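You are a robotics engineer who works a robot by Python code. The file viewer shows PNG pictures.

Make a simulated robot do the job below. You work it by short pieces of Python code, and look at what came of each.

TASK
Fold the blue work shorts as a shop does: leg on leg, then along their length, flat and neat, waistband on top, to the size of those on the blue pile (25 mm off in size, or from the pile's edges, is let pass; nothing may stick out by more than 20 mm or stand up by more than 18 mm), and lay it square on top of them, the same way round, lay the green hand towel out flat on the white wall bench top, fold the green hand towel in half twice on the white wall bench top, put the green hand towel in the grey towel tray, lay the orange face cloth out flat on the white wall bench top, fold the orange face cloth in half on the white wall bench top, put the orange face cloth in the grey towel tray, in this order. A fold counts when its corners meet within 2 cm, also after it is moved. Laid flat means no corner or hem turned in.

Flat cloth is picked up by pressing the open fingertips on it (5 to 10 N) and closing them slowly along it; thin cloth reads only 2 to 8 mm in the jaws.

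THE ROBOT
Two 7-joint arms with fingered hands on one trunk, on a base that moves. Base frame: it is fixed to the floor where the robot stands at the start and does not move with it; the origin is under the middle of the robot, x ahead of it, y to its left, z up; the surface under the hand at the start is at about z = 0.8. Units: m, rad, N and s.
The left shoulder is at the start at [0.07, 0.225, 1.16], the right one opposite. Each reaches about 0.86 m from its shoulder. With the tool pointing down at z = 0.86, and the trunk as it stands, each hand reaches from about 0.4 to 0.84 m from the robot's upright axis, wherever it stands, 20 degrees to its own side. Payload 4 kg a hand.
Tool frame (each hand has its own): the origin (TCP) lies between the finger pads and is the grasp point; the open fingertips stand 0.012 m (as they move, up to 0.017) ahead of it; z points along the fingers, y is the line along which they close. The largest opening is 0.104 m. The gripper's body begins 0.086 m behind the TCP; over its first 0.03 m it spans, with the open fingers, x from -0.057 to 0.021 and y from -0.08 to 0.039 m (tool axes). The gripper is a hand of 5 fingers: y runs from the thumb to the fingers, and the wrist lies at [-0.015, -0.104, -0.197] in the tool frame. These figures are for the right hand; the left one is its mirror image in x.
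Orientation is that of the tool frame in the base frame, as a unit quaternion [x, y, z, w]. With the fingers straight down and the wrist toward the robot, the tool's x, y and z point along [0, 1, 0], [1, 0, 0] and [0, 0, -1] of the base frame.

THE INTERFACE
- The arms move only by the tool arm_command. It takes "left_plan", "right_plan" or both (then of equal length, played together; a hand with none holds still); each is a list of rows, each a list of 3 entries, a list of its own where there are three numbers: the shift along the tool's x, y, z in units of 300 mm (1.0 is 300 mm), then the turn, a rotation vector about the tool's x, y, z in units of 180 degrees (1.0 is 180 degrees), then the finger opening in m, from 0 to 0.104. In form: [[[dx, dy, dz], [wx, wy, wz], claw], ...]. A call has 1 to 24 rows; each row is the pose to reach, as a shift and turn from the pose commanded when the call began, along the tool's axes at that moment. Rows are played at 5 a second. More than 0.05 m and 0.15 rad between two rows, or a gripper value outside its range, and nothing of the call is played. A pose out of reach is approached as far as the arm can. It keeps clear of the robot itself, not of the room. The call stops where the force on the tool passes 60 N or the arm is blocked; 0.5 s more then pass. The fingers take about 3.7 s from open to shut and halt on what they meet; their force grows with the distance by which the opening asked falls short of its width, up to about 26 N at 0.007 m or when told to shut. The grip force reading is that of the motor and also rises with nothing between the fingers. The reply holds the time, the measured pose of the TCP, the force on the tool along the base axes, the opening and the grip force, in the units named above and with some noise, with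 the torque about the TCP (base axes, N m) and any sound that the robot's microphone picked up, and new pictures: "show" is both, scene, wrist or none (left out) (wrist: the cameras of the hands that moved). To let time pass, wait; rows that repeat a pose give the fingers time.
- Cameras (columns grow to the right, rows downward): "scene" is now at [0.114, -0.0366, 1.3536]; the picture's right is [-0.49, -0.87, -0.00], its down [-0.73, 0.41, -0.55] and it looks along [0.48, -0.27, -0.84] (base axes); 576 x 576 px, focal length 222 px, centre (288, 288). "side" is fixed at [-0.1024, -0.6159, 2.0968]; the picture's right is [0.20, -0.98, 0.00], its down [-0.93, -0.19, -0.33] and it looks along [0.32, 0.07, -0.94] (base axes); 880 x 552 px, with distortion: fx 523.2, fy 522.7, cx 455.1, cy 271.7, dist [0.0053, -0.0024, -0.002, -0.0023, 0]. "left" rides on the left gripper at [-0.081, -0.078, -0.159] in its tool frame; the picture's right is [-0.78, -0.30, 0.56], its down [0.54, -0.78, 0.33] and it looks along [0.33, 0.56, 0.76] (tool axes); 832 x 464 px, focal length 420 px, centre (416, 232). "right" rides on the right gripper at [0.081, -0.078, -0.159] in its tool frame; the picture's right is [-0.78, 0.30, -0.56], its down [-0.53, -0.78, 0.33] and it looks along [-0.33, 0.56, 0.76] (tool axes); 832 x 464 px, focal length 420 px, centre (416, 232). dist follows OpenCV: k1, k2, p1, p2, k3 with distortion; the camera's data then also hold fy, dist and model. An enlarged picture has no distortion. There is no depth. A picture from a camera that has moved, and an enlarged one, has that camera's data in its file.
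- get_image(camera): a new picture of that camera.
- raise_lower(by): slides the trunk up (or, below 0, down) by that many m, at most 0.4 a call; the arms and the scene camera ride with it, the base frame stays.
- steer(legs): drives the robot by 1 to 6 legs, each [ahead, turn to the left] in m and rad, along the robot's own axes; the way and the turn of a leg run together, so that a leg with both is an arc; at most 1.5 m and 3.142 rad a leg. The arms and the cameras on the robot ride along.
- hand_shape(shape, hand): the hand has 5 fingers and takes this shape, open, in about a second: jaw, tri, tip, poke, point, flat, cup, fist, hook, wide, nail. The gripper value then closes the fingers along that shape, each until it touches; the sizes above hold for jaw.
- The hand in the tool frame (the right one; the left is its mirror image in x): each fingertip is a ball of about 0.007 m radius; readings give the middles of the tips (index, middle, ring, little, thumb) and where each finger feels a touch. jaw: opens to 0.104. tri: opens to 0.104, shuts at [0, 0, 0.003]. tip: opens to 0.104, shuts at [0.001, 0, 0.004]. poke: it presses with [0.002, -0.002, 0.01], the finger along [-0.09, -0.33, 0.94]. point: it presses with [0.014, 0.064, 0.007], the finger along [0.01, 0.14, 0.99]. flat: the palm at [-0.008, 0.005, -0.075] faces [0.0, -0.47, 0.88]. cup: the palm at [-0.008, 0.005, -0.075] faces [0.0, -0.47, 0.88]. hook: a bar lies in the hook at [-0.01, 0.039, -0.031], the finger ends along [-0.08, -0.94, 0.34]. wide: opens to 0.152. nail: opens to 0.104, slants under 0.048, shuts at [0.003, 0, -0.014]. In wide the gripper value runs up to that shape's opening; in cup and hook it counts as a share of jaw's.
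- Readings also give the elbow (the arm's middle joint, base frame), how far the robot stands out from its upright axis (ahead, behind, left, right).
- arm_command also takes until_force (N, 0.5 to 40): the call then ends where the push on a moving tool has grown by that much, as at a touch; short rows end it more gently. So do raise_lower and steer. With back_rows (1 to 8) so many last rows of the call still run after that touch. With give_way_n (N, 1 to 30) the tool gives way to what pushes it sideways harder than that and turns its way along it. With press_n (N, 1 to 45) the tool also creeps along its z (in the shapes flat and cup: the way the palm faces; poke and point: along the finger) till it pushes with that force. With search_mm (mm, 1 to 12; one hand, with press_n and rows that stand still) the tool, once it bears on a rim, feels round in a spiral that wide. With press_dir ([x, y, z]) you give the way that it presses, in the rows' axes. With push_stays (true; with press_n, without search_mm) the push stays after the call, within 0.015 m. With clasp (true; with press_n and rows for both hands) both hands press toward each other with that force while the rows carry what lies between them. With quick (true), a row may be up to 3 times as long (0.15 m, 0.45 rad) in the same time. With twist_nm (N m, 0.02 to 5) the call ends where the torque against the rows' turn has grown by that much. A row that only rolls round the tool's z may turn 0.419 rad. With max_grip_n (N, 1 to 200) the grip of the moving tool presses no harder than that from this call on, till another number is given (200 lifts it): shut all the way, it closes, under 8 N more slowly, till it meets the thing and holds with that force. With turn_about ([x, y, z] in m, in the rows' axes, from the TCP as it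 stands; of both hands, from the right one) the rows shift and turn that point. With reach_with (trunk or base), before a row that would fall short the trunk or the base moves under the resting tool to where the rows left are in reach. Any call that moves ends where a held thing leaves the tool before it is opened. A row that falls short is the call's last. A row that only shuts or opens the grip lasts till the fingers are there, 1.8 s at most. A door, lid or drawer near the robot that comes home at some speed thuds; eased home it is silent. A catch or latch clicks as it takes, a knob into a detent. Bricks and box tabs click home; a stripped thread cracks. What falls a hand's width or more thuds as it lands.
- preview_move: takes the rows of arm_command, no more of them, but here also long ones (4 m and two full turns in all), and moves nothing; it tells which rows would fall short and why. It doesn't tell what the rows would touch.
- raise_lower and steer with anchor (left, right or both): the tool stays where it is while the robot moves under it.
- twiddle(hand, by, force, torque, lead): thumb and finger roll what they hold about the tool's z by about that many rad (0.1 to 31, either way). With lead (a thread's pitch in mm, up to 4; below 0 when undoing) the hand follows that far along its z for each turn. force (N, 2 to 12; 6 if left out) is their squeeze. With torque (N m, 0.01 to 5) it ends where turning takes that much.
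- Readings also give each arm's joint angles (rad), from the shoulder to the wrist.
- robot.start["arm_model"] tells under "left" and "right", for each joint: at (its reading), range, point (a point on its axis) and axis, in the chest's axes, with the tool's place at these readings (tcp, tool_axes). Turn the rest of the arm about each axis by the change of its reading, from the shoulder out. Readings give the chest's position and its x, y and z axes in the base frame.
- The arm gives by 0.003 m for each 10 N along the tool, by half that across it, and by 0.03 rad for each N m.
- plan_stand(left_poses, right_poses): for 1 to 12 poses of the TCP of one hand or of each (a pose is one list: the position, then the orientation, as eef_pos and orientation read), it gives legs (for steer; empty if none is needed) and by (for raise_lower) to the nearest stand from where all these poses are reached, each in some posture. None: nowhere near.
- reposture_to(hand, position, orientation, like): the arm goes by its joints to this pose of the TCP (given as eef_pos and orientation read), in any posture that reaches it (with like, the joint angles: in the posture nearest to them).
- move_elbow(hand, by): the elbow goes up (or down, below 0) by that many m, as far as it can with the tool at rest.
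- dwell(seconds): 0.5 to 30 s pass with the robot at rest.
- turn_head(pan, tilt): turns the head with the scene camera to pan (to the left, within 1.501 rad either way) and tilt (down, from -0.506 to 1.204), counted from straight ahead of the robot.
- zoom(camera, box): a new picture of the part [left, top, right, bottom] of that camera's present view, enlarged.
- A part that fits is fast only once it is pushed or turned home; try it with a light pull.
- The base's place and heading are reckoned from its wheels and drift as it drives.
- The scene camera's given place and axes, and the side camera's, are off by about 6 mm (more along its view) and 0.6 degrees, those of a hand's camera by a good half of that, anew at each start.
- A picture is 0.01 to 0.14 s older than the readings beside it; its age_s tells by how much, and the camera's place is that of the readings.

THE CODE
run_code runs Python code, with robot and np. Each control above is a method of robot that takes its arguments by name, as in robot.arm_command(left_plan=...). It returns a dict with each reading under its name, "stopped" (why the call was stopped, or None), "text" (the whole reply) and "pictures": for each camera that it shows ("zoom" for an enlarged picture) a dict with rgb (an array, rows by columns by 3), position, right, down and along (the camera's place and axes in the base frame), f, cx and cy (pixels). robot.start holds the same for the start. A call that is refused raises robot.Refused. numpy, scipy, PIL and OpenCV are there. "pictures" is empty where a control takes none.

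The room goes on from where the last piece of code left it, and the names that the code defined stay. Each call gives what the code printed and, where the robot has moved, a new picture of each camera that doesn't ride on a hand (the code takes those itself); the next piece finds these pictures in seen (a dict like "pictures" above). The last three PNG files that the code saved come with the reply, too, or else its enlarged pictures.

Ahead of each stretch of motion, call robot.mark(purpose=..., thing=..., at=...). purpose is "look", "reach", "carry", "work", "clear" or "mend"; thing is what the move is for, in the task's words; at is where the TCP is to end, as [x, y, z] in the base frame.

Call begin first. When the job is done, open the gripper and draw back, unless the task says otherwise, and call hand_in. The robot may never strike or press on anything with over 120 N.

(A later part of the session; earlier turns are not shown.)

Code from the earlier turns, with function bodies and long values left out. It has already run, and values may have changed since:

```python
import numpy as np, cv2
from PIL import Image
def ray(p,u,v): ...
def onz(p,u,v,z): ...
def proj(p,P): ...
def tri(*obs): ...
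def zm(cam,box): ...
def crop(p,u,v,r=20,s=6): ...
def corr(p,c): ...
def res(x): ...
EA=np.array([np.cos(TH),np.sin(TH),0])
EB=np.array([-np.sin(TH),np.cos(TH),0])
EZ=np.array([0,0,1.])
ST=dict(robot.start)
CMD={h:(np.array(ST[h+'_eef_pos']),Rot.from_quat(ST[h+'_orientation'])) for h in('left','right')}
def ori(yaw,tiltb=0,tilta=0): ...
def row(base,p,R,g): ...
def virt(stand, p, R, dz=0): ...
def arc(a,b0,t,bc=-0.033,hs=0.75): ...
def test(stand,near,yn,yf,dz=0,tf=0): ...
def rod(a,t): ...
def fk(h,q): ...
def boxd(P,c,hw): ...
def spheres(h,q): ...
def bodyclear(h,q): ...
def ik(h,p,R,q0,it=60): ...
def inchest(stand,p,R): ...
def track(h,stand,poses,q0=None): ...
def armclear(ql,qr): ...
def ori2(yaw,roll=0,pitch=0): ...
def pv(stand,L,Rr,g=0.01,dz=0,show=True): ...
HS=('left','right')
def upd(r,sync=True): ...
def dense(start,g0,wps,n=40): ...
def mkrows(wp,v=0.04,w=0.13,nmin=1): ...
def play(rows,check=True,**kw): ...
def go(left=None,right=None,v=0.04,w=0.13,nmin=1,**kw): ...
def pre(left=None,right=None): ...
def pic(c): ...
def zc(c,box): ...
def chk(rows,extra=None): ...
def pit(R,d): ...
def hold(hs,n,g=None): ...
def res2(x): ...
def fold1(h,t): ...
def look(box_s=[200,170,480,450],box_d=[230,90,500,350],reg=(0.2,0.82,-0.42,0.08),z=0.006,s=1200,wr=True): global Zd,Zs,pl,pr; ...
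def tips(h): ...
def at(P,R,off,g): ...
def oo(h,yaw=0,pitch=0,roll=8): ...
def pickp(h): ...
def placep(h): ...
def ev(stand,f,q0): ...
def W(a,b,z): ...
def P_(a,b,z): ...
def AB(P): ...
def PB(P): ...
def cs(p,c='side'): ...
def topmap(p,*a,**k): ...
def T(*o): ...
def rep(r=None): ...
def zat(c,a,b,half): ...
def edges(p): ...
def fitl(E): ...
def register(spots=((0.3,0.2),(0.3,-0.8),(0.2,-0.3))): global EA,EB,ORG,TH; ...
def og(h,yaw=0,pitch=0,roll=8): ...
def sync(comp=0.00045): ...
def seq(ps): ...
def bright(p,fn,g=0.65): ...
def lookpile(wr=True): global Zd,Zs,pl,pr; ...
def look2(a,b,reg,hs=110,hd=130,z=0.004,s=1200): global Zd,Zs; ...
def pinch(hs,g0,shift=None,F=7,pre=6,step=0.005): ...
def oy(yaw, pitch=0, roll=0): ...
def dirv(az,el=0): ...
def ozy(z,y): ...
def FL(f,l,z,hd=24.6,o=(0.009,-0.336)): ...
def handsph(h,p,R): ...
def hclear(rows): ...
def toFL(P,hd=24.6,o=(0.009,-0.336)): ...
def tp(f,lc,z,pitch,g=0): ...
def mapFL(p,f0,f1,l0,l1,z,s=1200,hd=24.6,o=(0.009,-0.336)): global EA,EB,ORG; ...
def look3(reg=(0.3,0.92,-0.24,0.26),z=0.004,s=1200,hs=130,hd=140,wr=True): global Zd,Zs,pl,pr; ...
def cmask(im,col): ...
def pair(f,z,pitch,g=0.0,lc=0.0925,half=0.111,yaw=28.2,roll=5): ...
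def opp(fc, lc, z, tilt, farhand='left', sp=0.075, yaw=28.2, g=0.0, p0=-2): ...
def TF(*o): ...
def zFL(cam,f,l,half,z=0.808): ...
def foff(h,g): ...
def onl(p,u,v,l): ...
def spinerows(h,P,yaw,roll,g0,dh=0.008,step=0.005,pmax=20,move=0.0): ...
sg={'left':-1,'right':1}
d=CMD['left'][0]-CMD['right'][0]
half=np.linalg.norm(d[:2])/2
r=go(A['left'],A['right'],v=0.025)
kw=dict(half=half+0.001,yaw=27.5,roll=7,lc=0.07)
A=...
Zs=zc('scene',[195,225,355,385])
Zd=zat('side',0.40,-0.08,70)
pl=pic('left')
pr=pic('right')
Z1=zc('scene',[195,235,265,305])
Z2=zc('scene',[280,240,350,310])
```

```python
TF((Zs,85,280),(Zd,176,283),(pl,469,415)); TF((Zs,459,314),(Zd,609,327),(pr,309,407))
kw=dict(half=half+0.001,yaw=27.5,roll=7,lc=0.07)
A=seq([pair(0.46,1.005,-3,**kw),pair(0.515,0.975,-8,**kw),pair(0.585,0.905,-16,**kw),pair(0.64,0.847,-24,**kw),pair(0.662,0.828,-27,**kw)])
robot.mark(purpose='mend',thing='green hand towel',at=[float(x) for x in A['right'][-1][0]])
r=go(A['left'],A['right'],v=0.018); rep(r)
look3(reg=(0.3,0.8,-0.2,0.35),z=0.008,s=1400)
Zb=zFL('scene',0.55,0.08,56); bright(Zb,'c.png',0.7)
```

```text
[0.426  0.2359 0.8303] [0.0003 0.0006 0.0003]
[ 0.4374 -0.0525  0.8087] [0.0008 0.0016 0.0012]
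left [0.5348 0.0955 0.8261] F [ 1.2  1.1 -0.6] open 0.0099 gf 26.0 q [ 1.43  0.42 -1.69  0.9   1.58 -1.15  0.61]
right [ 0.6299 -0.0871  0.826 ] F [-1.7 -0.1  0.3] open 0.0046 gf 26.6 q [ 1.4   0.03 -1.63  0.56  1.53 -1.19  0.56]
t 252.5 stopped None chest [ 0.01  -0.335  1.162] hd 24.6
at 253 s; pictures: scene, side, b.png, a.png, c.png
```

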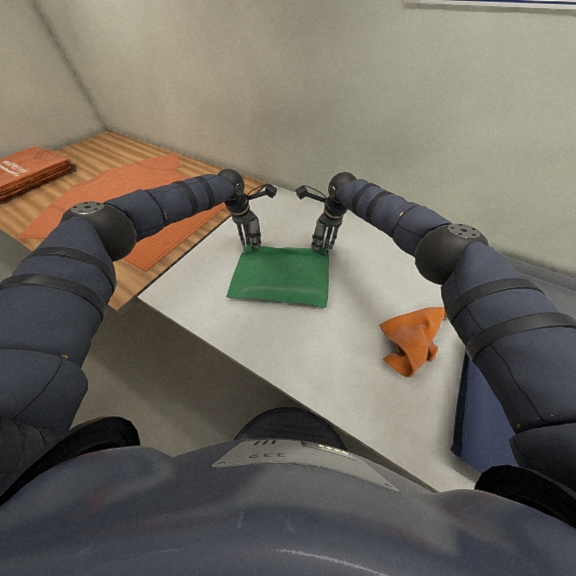

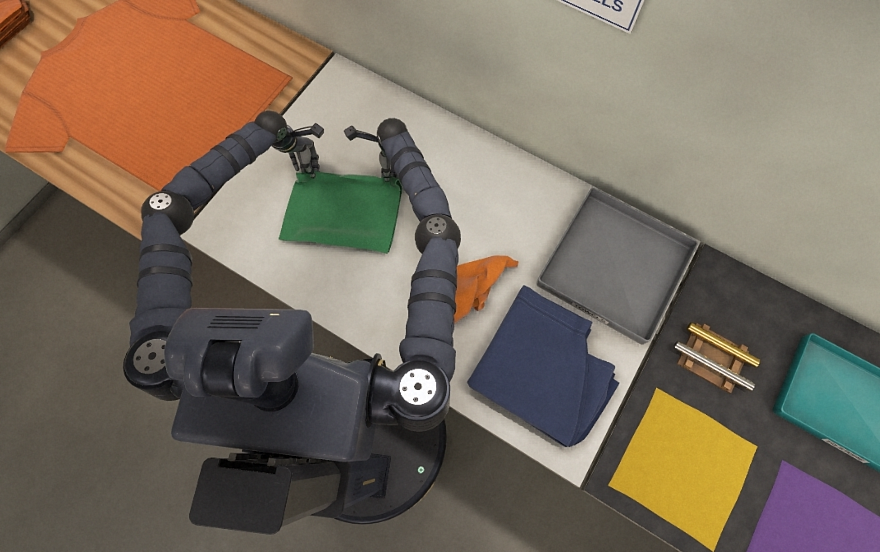

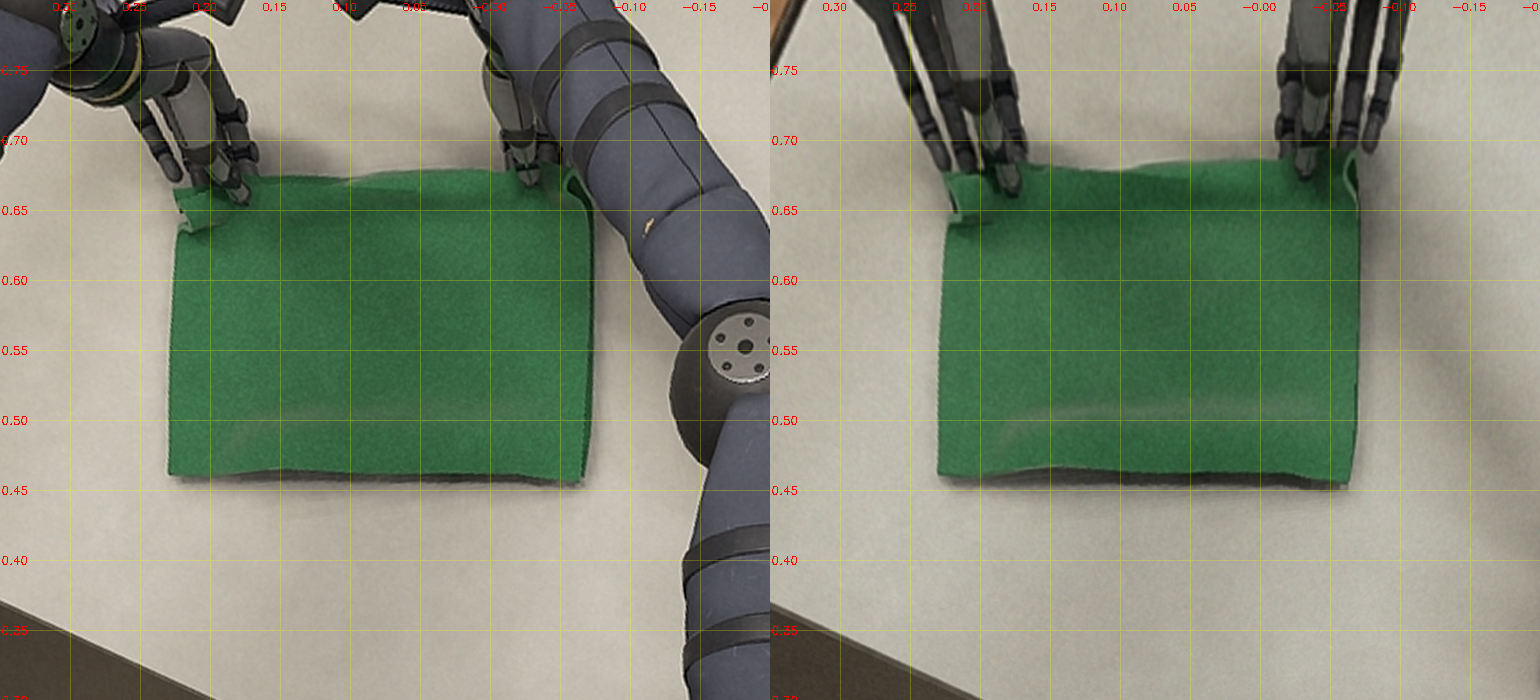

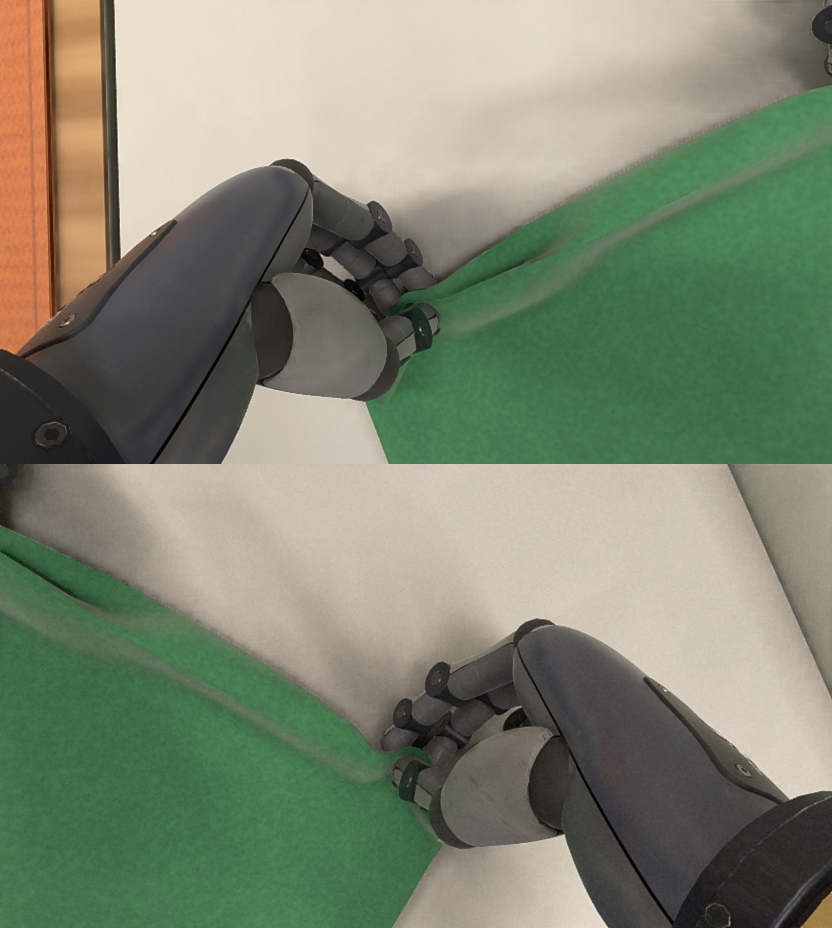

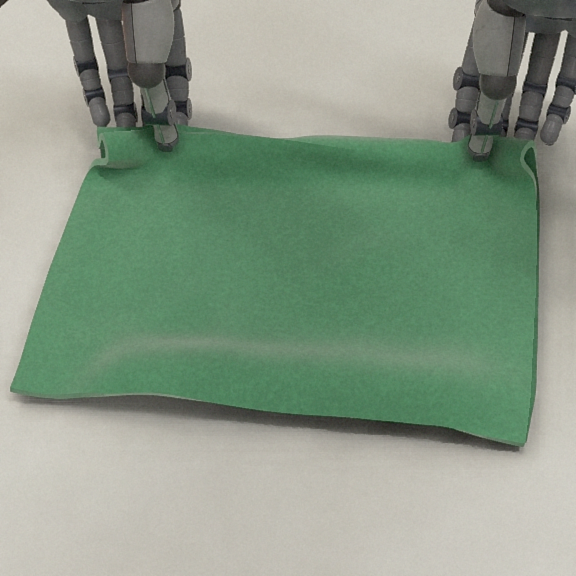

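```python
Z1=zFL('scene',0.475,0.19,18); Z2=zFL('scene',0.475,0.08,18); Z3=zFL('scene',0.475,-0.03,18)
bright({'rgb':np.hstack([Z1['rgb'],Z2['rgb'],Z3['rgb']])},'a.png',0.5)
Z4=zFL('side',0.48,0.17,22); Z5=zFL('side',0.50,-0.01,22)
bright({'rgb':np.vstack([Z4['rgb'],Z5['rgb']])},'b.png',0.5)
```

```text
at 253 s; pictures: a.png, b.png
```

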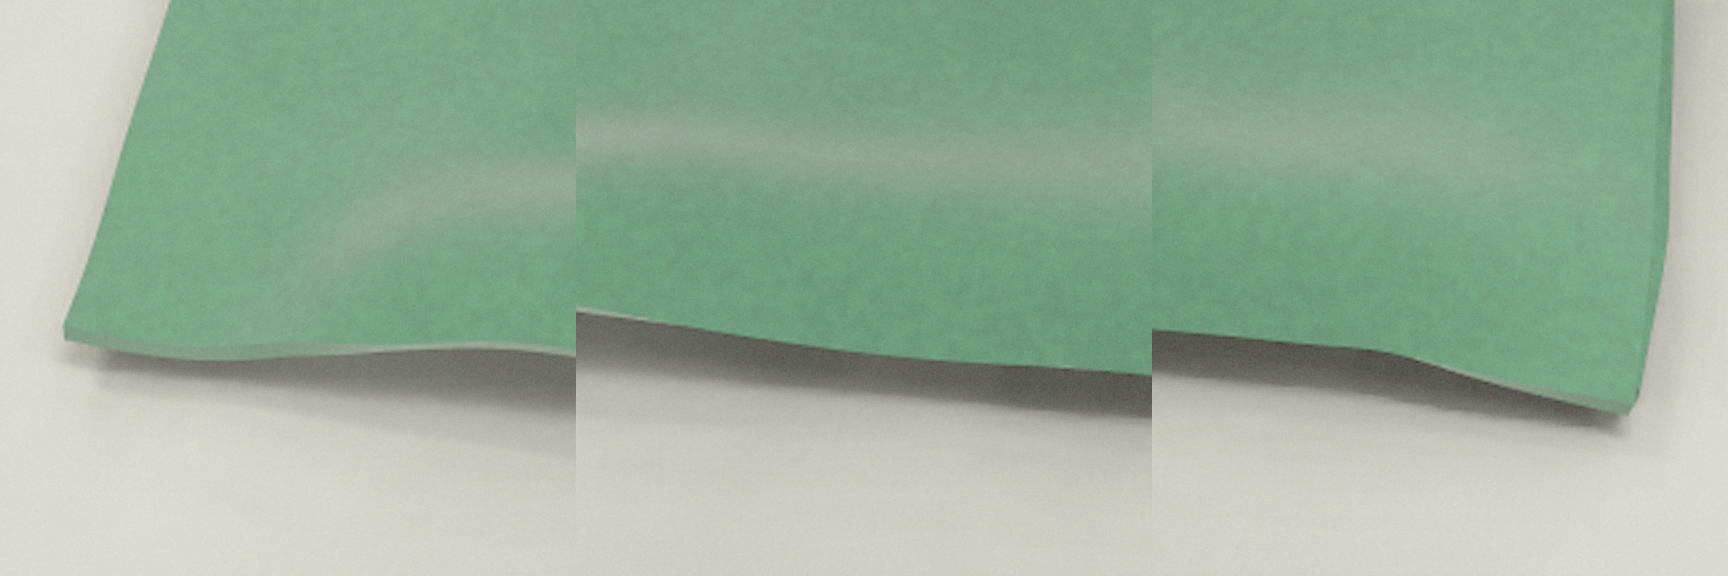

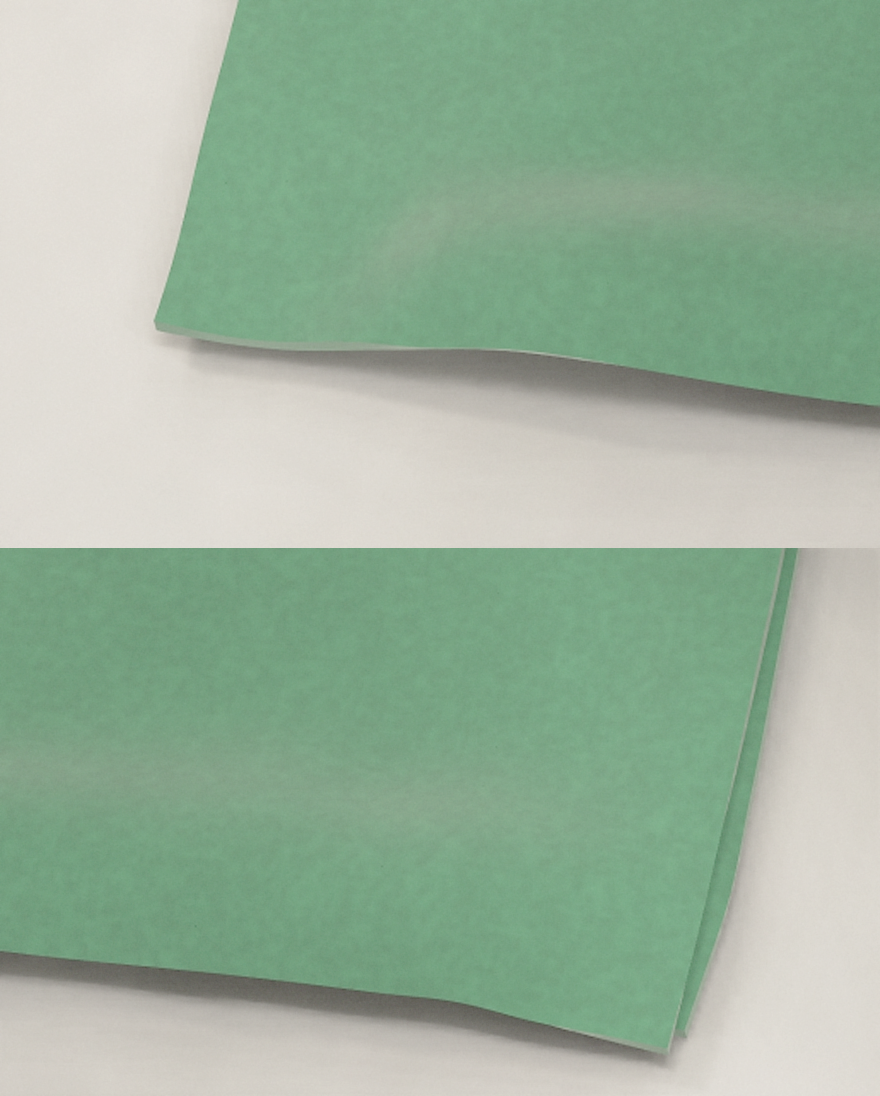

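```python
A=seq([pair(0.64,0.875,-22,**kw),pair(0.575,0.985,-12,**kw),pair(0.50,1.058,-7,**kw),pair(0.41,1.062,-6,**kw)])
B=seq([pair(0.445,1.03,-7,**kw),pair(0.515,1.0,-10,**kw),pair(0.59,0.915,-17,**kw),pair(0.642,0.848,-24,**kw),pair(0.662,0.828,-27,**kw)])
print(chk(A,B))
robot.mark(purpose='mend',thing='green hand towel',at=[float(x) for x in A['right'][-1][0]])
r=go(A['left'],A['right'],v=0.022); rep(r)
import time; time.sleep(2.0)
Zs=zc('scene',[185,220,365,400]); Zd=zat('side',0.37,-0.09,80)
pl=pic('left'); pr=pic('right')
bright({'rgb':np.vstack([pl['rgb'],pr['rgb']])},'a.png',0.7)
bright(Zs,'b.png',0.65); bright(Zd,'c.png',0.65)
```

```text
every row is in reach
left [ 0.3069 -0.008   1.0624] F [ 0.2 -0.2 -0.8] open 0.0095 gf 25.3 q [ 2.    1.07 -1.62  2.39  1.45 -1.44  1.44]
right [ 0.4021 -0.1919  1.0623] F [-0.   0.9  0.4] open 0.0046 gf 26.3 q [ 1.94  0.57 -1.56  2.21  1.4  -1.47  1.67]
t 256.8 stopped None chest [ 0.01  -0.335  1.162] hd 24.6
at 259 s; pictures: scene, side, a.png, b.png, c.png
```

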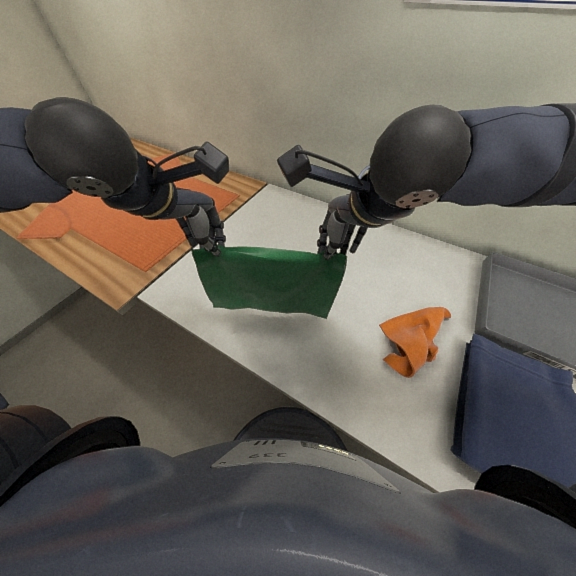

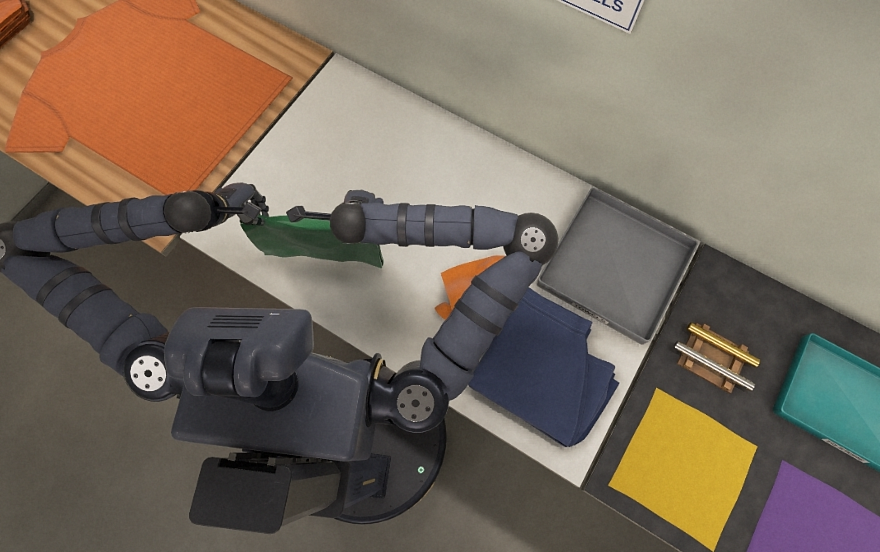

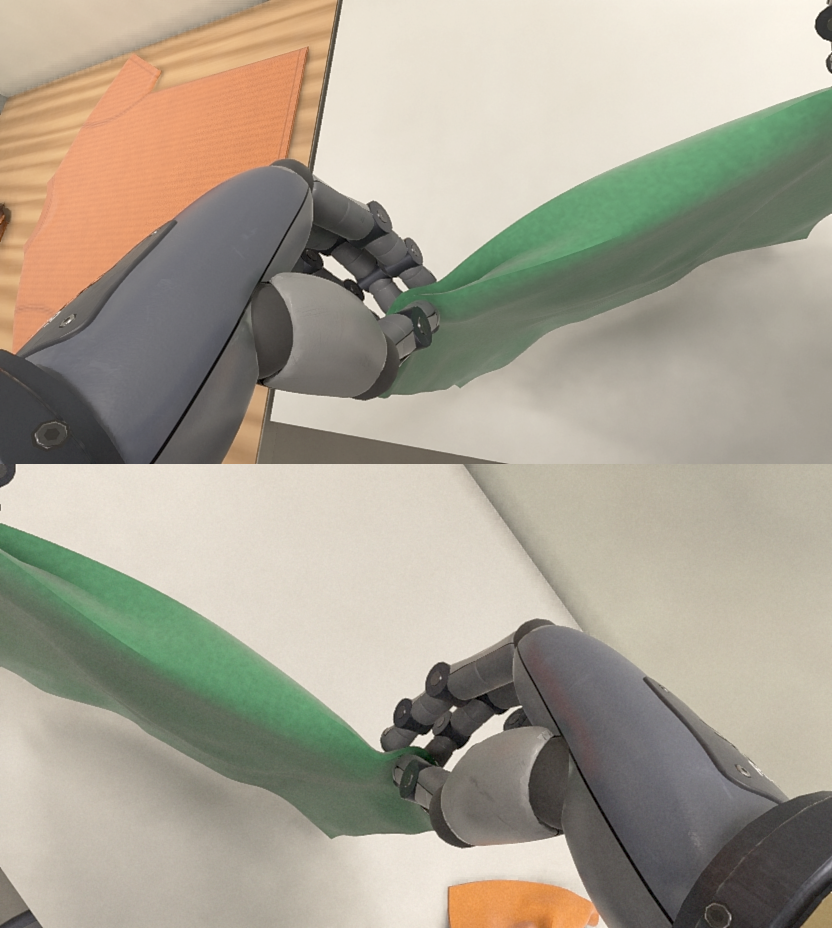

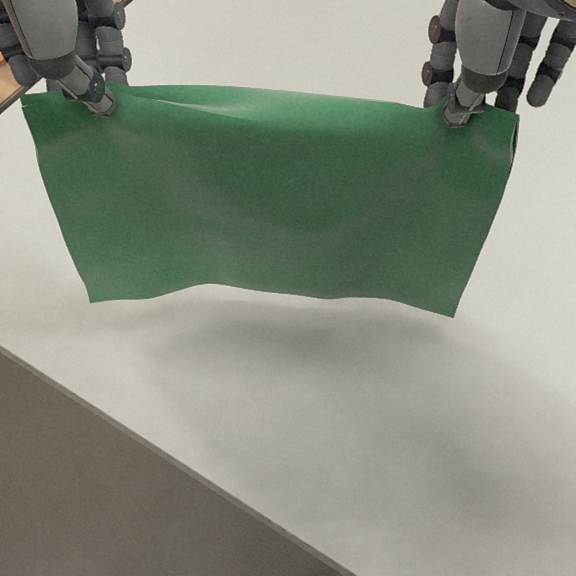

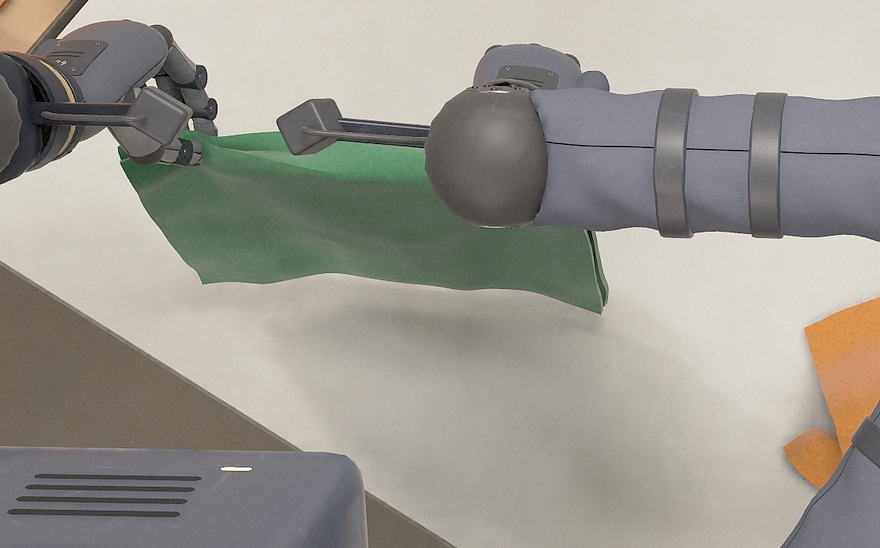

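```python
B=seq([pair(0.435,1.036,-7,**kw),pair(0.535,0.985,-11,**kw),pair(0.605,0.905,-18,**kw),pair(0.648,0.847,-24,**kw),pair(0.666,0.828,-27,**kw)])
robot.mark(purpose='mend',thing='green hand towel',at=[float(x) for x in B['right'][-1][0]])
r=go(B['left'],B['right'],v=0.016); rep(r)
look3(reg=(0.3,0.8,-0.2,0.35),z=0.008,s=1400,wr=False)
Z1=zFL('scene',0.475,0.19,18); Z2=zFL('scene',0.475,0.08,18); Z3=zFL('scene',0.475,-0.03,18)
bright({'rgb':np.hstack([Z1['rgb'],Z2['rgb'],Z3['rgb']])},'a.png',0.5)
Zb=zFL('scene',0.55,0.08,56); bright(Zb,'c.png',0.7)
```

```text
left [0.5378 0.0966 0.8275] F [1.  1.  0.5] open 0.0091 gf 26.2 q [ 1.43  0.4  -1.71  0.88  1.59 -1.14  0.6 ]
right [ 0.6332 -0.0862  0.8267] F [-1.8  0.4  0.2] open 0.0046 gf 26.2 q [ 1.4  -0.   -1.64  0.5   1.57 -1.19  0.52]
t 264.6 stopped None chest [ 0.009 -0.336  1.163] hd 24.6
at 265 s; pictures: scene, side, b.png, a.png, c.png
```

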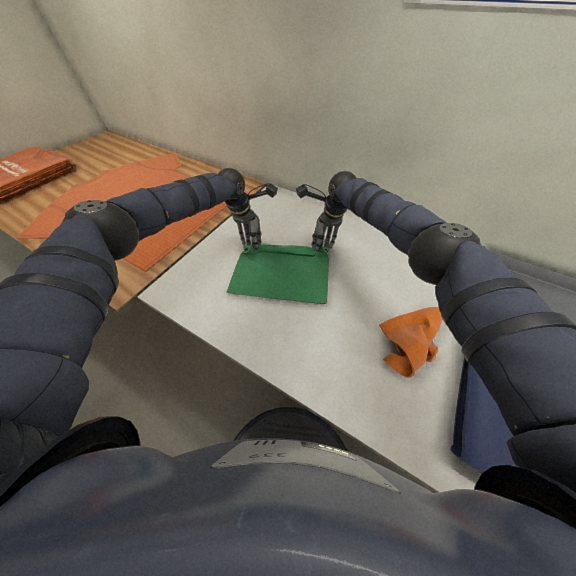

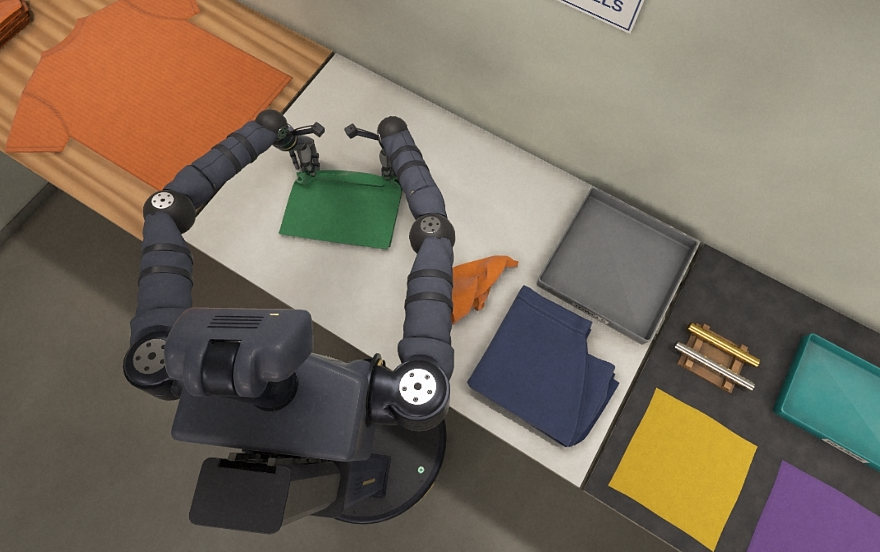

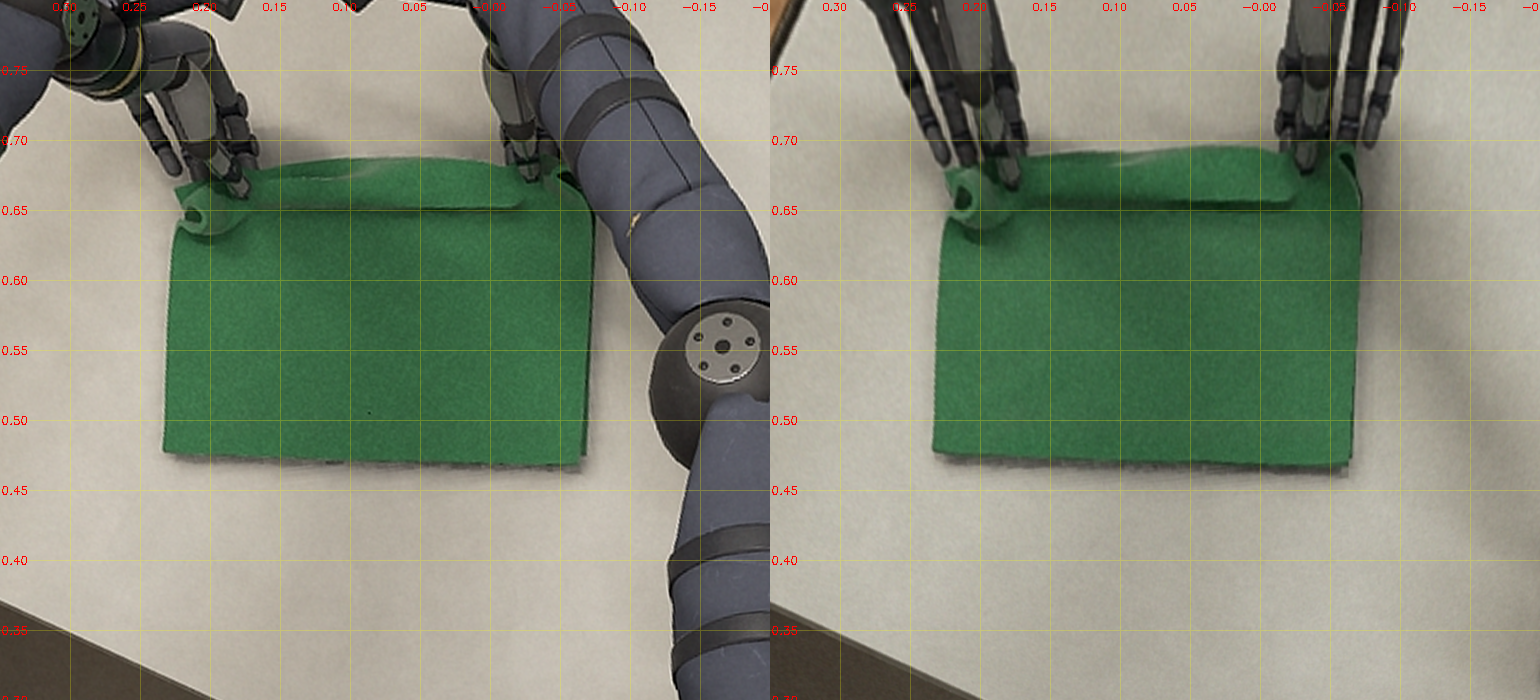

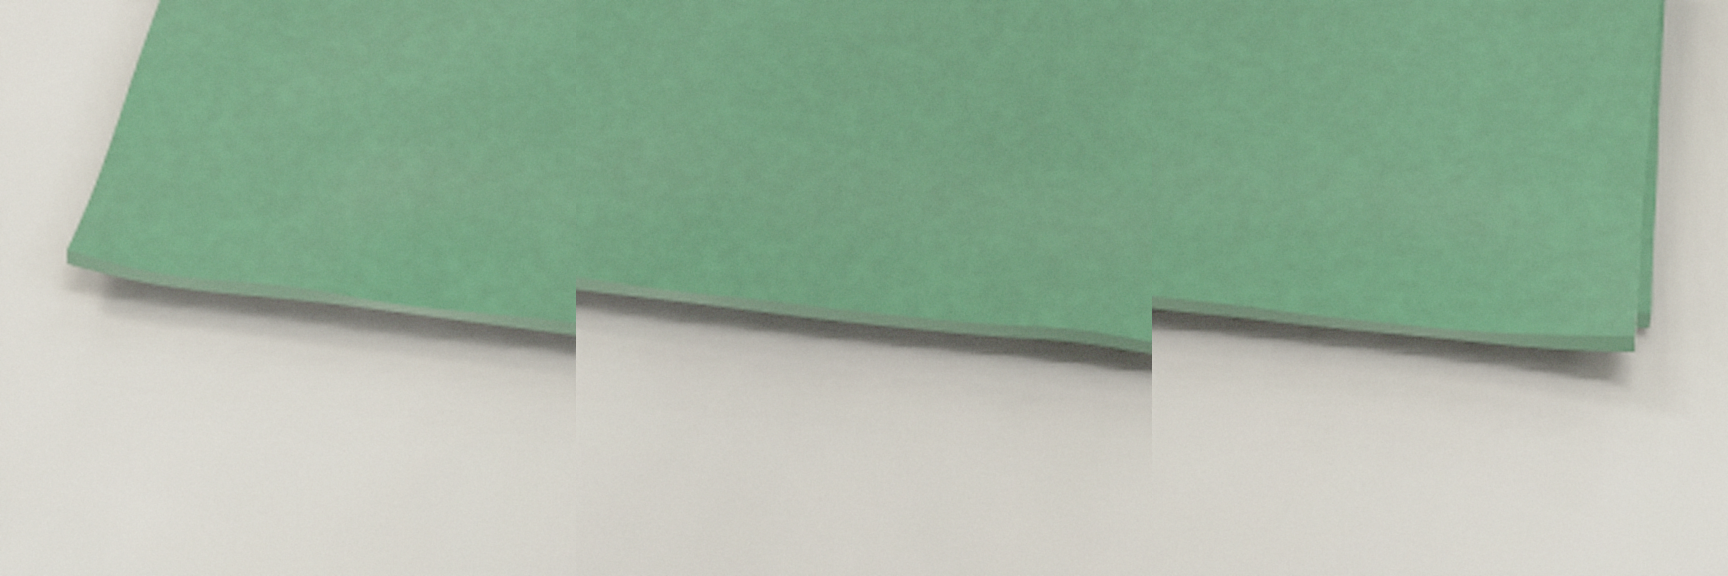

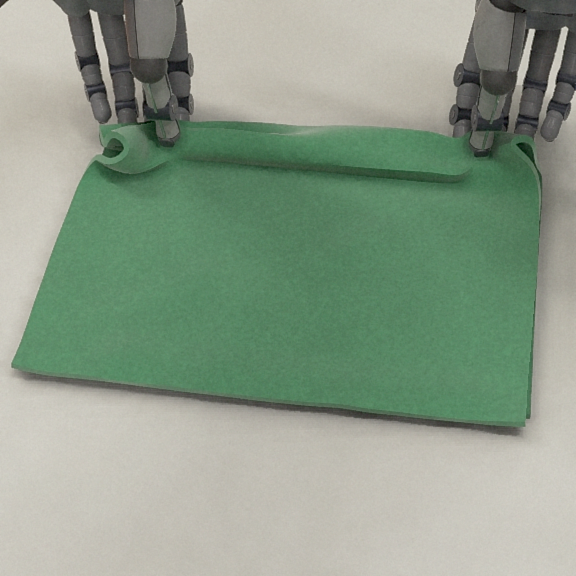

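```python
def toff(g): return np.array([0,-0.008-g/2,0.003])
rows={}
for h in HS:
    p,R=CMD[h]; g0=ST[h+'_opening']; P=p+R.apply(toff(g0))
    n=9; rows[h]=[]
    for k in range(1,n+1):
        s=k/n; g=g0+(0.055-g0)*s; Rk=oy(27.5,-27+25*s,7*sg[h])
        rows[h].append(at(P+EZ*0.014*s+dirv(27.5)*0.012*s,Rk,toff(g),g))
    print([round(float((p+R.apply(foff(h,g)))[2]),4) for p,R,g in rows[h]])
robot.mark(purpose='clear',thing='green hand towel',at=[float(x) for x in rows['right'][-1][0]])
r=play(rows); rep(r)
for h in HS: print([toFL(t).round(3) for t in tips(h)])
look3(reg=(0.3,0.8,-0.2,0.35),z=0.008,s=1400)
Zb=zFL('scene',0.57,0.08,56); bright(Zb,'c.png',0.7)
```

```text
[0.8185, 0.8194, 0.8209, 0.8228, 0.8253, 0.8283, 0.8318, 0.8358, 0.8403]
[0.8191, 0.8197, 0.8208, 0.8225, 0.8247, 0.8275, 0.8309, 0.8348, 0.8392]
left [0.5687 0.1136 0.8455] F [ 0.8 -0.5  0.5] open 0.0536 gf 0.0 q [ 1.51  0.56 -1.85  1.26  1.16 -0.78  1.05]
right [ 0.6662 -0.0691  0.8439] F [-1.5  0.1 -1.8] open 0.0536 gf 0.0 q [ 1.47  0.22 -1.81  1.03  1.17 -0.82  1.04]
t 266.9 stopped None chest [ 0.009 -0.335  1.163] hd 24.6
[array([0.73 , 0.172, 0.841]), array([0.729, 0.188, 0.839]), array([0.73 , 0.204, 0.841]), array([0.731, 0.221, 0.85 ]), array([0.661, 0.174, 0.844])]
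[array([ 0.742, -0.023,  0.839]), array([ 0.744, -0.04 ,  0.837]), array([ 0.745, -0.056,  0.839]), array([ 0.748, -0.072,  0.849]), array([ 0.673, -0.032,  0.843])]
at 267 s; pictures: scene, side, b.png, a.png, c.png
```

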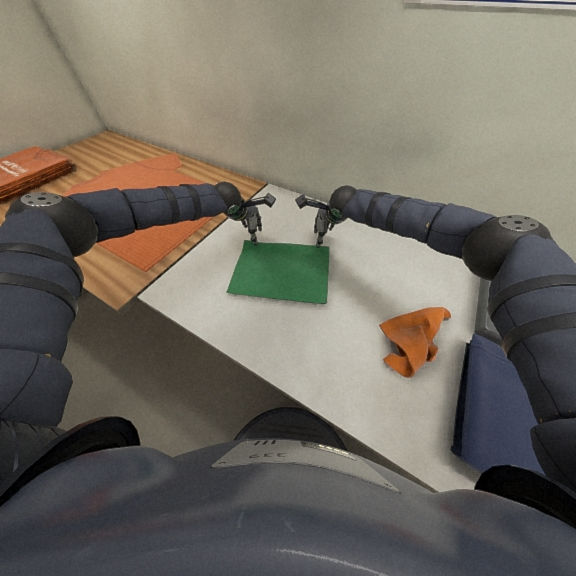

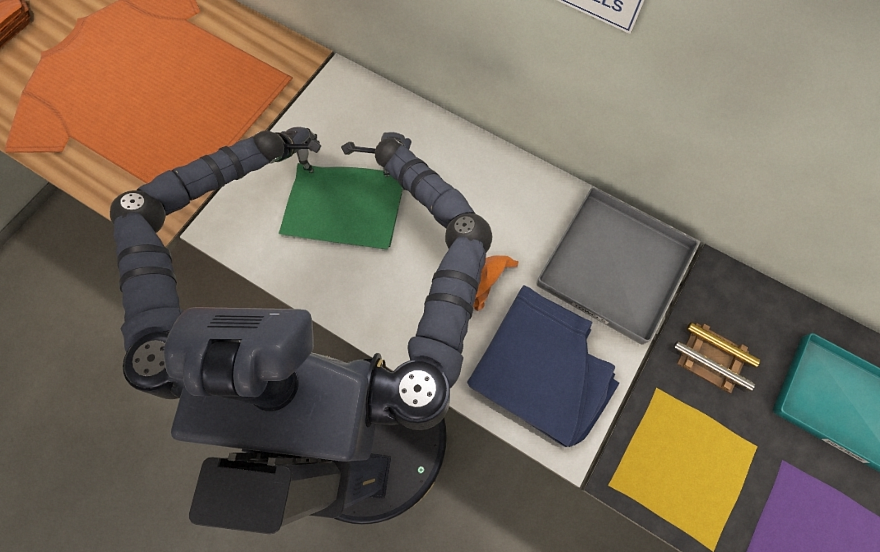

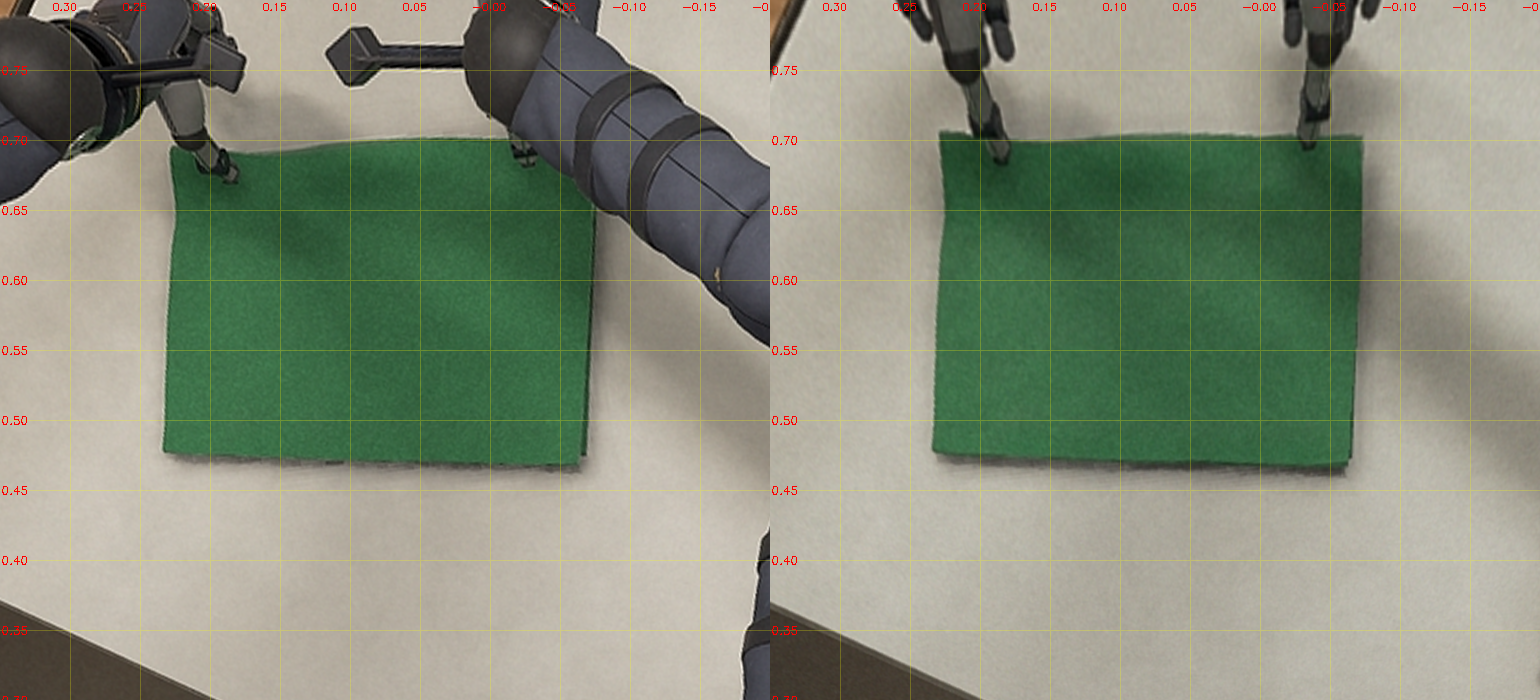

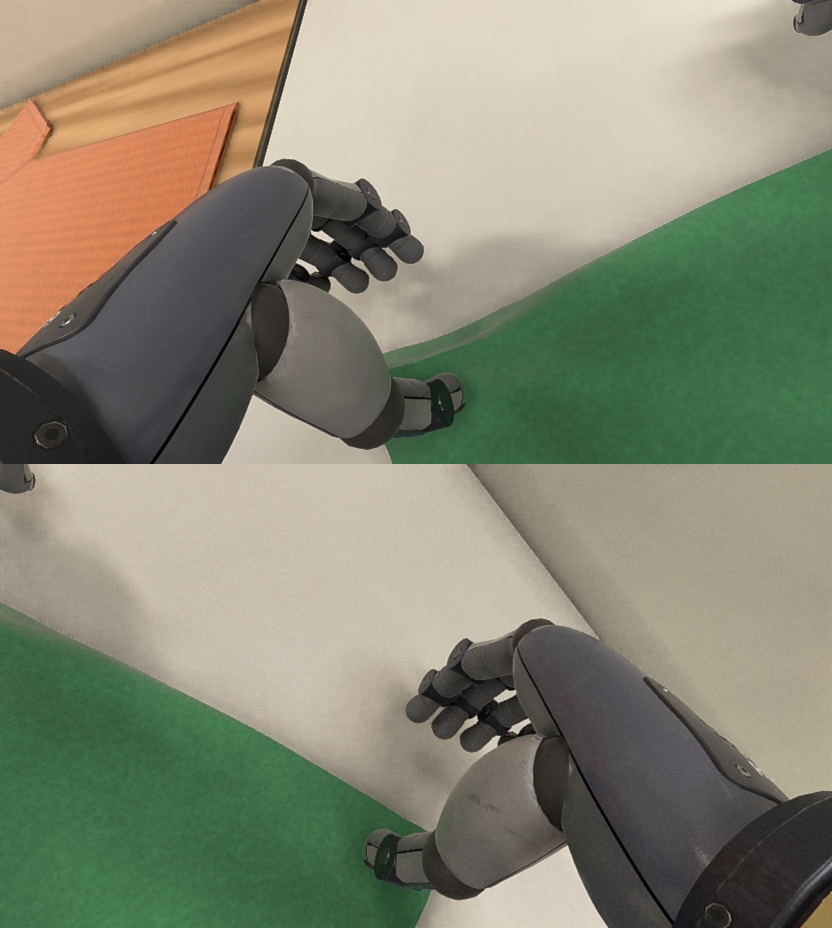

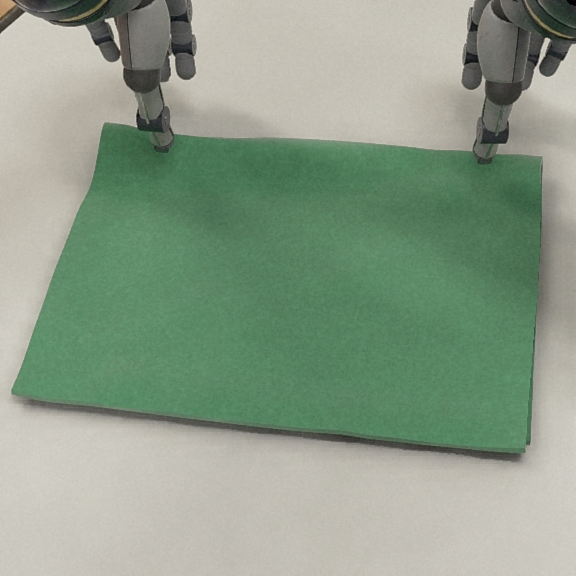

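```python
def avg(cam,f,l,half,n=6):
    Z=[zFL(cam,f,l,half) for _ in range(n)]; q=dict(Z[0]); q['rgb']=np.mean([z['rgb'].astype(float) for z in Z],0); return q
def enh(p,lo=2,hi=98,ch=1,mask=None):
    im=p['rgb'].astype(float); g=im[...,ch]; m=(im[...,1]-im[...,0]>20)
    a,b=np.percentile(g[m],[lo,hi]); return np.clip((g-a+8)/(b-a+16)*255,0,255).astype(np.uint8)
Za=avg('scene',0.55,0.08,56); Zb=avg('side',0.57,0.08,50)
import cv2
Image.fromarray(np.hstack([cv2.GaussianBlur(enh(Za),(0,0),1.5)[:548],cv2.GaussianBlur(enh(Zb),(0,0),1.5)[:548]])).save('a.png')
Zc=avg('scene',0.49,0.215,12); Ze=avg('scene',0.48,-0.05,12)
bright({'rgb':np.hstack([Zc['rgb'],Ze['rgb']])},'b.png',0.7)
Zf=avg('side',0.49,0.215,12); Zg=avg('side',0.48,-0.05,12)
bright({'rgb':np.hstack([Zf['rgb'],Zg['rgb']])},'c.png',0.7)
```

```text
at 267 s; pictures: a.png, b.png, c.png
```

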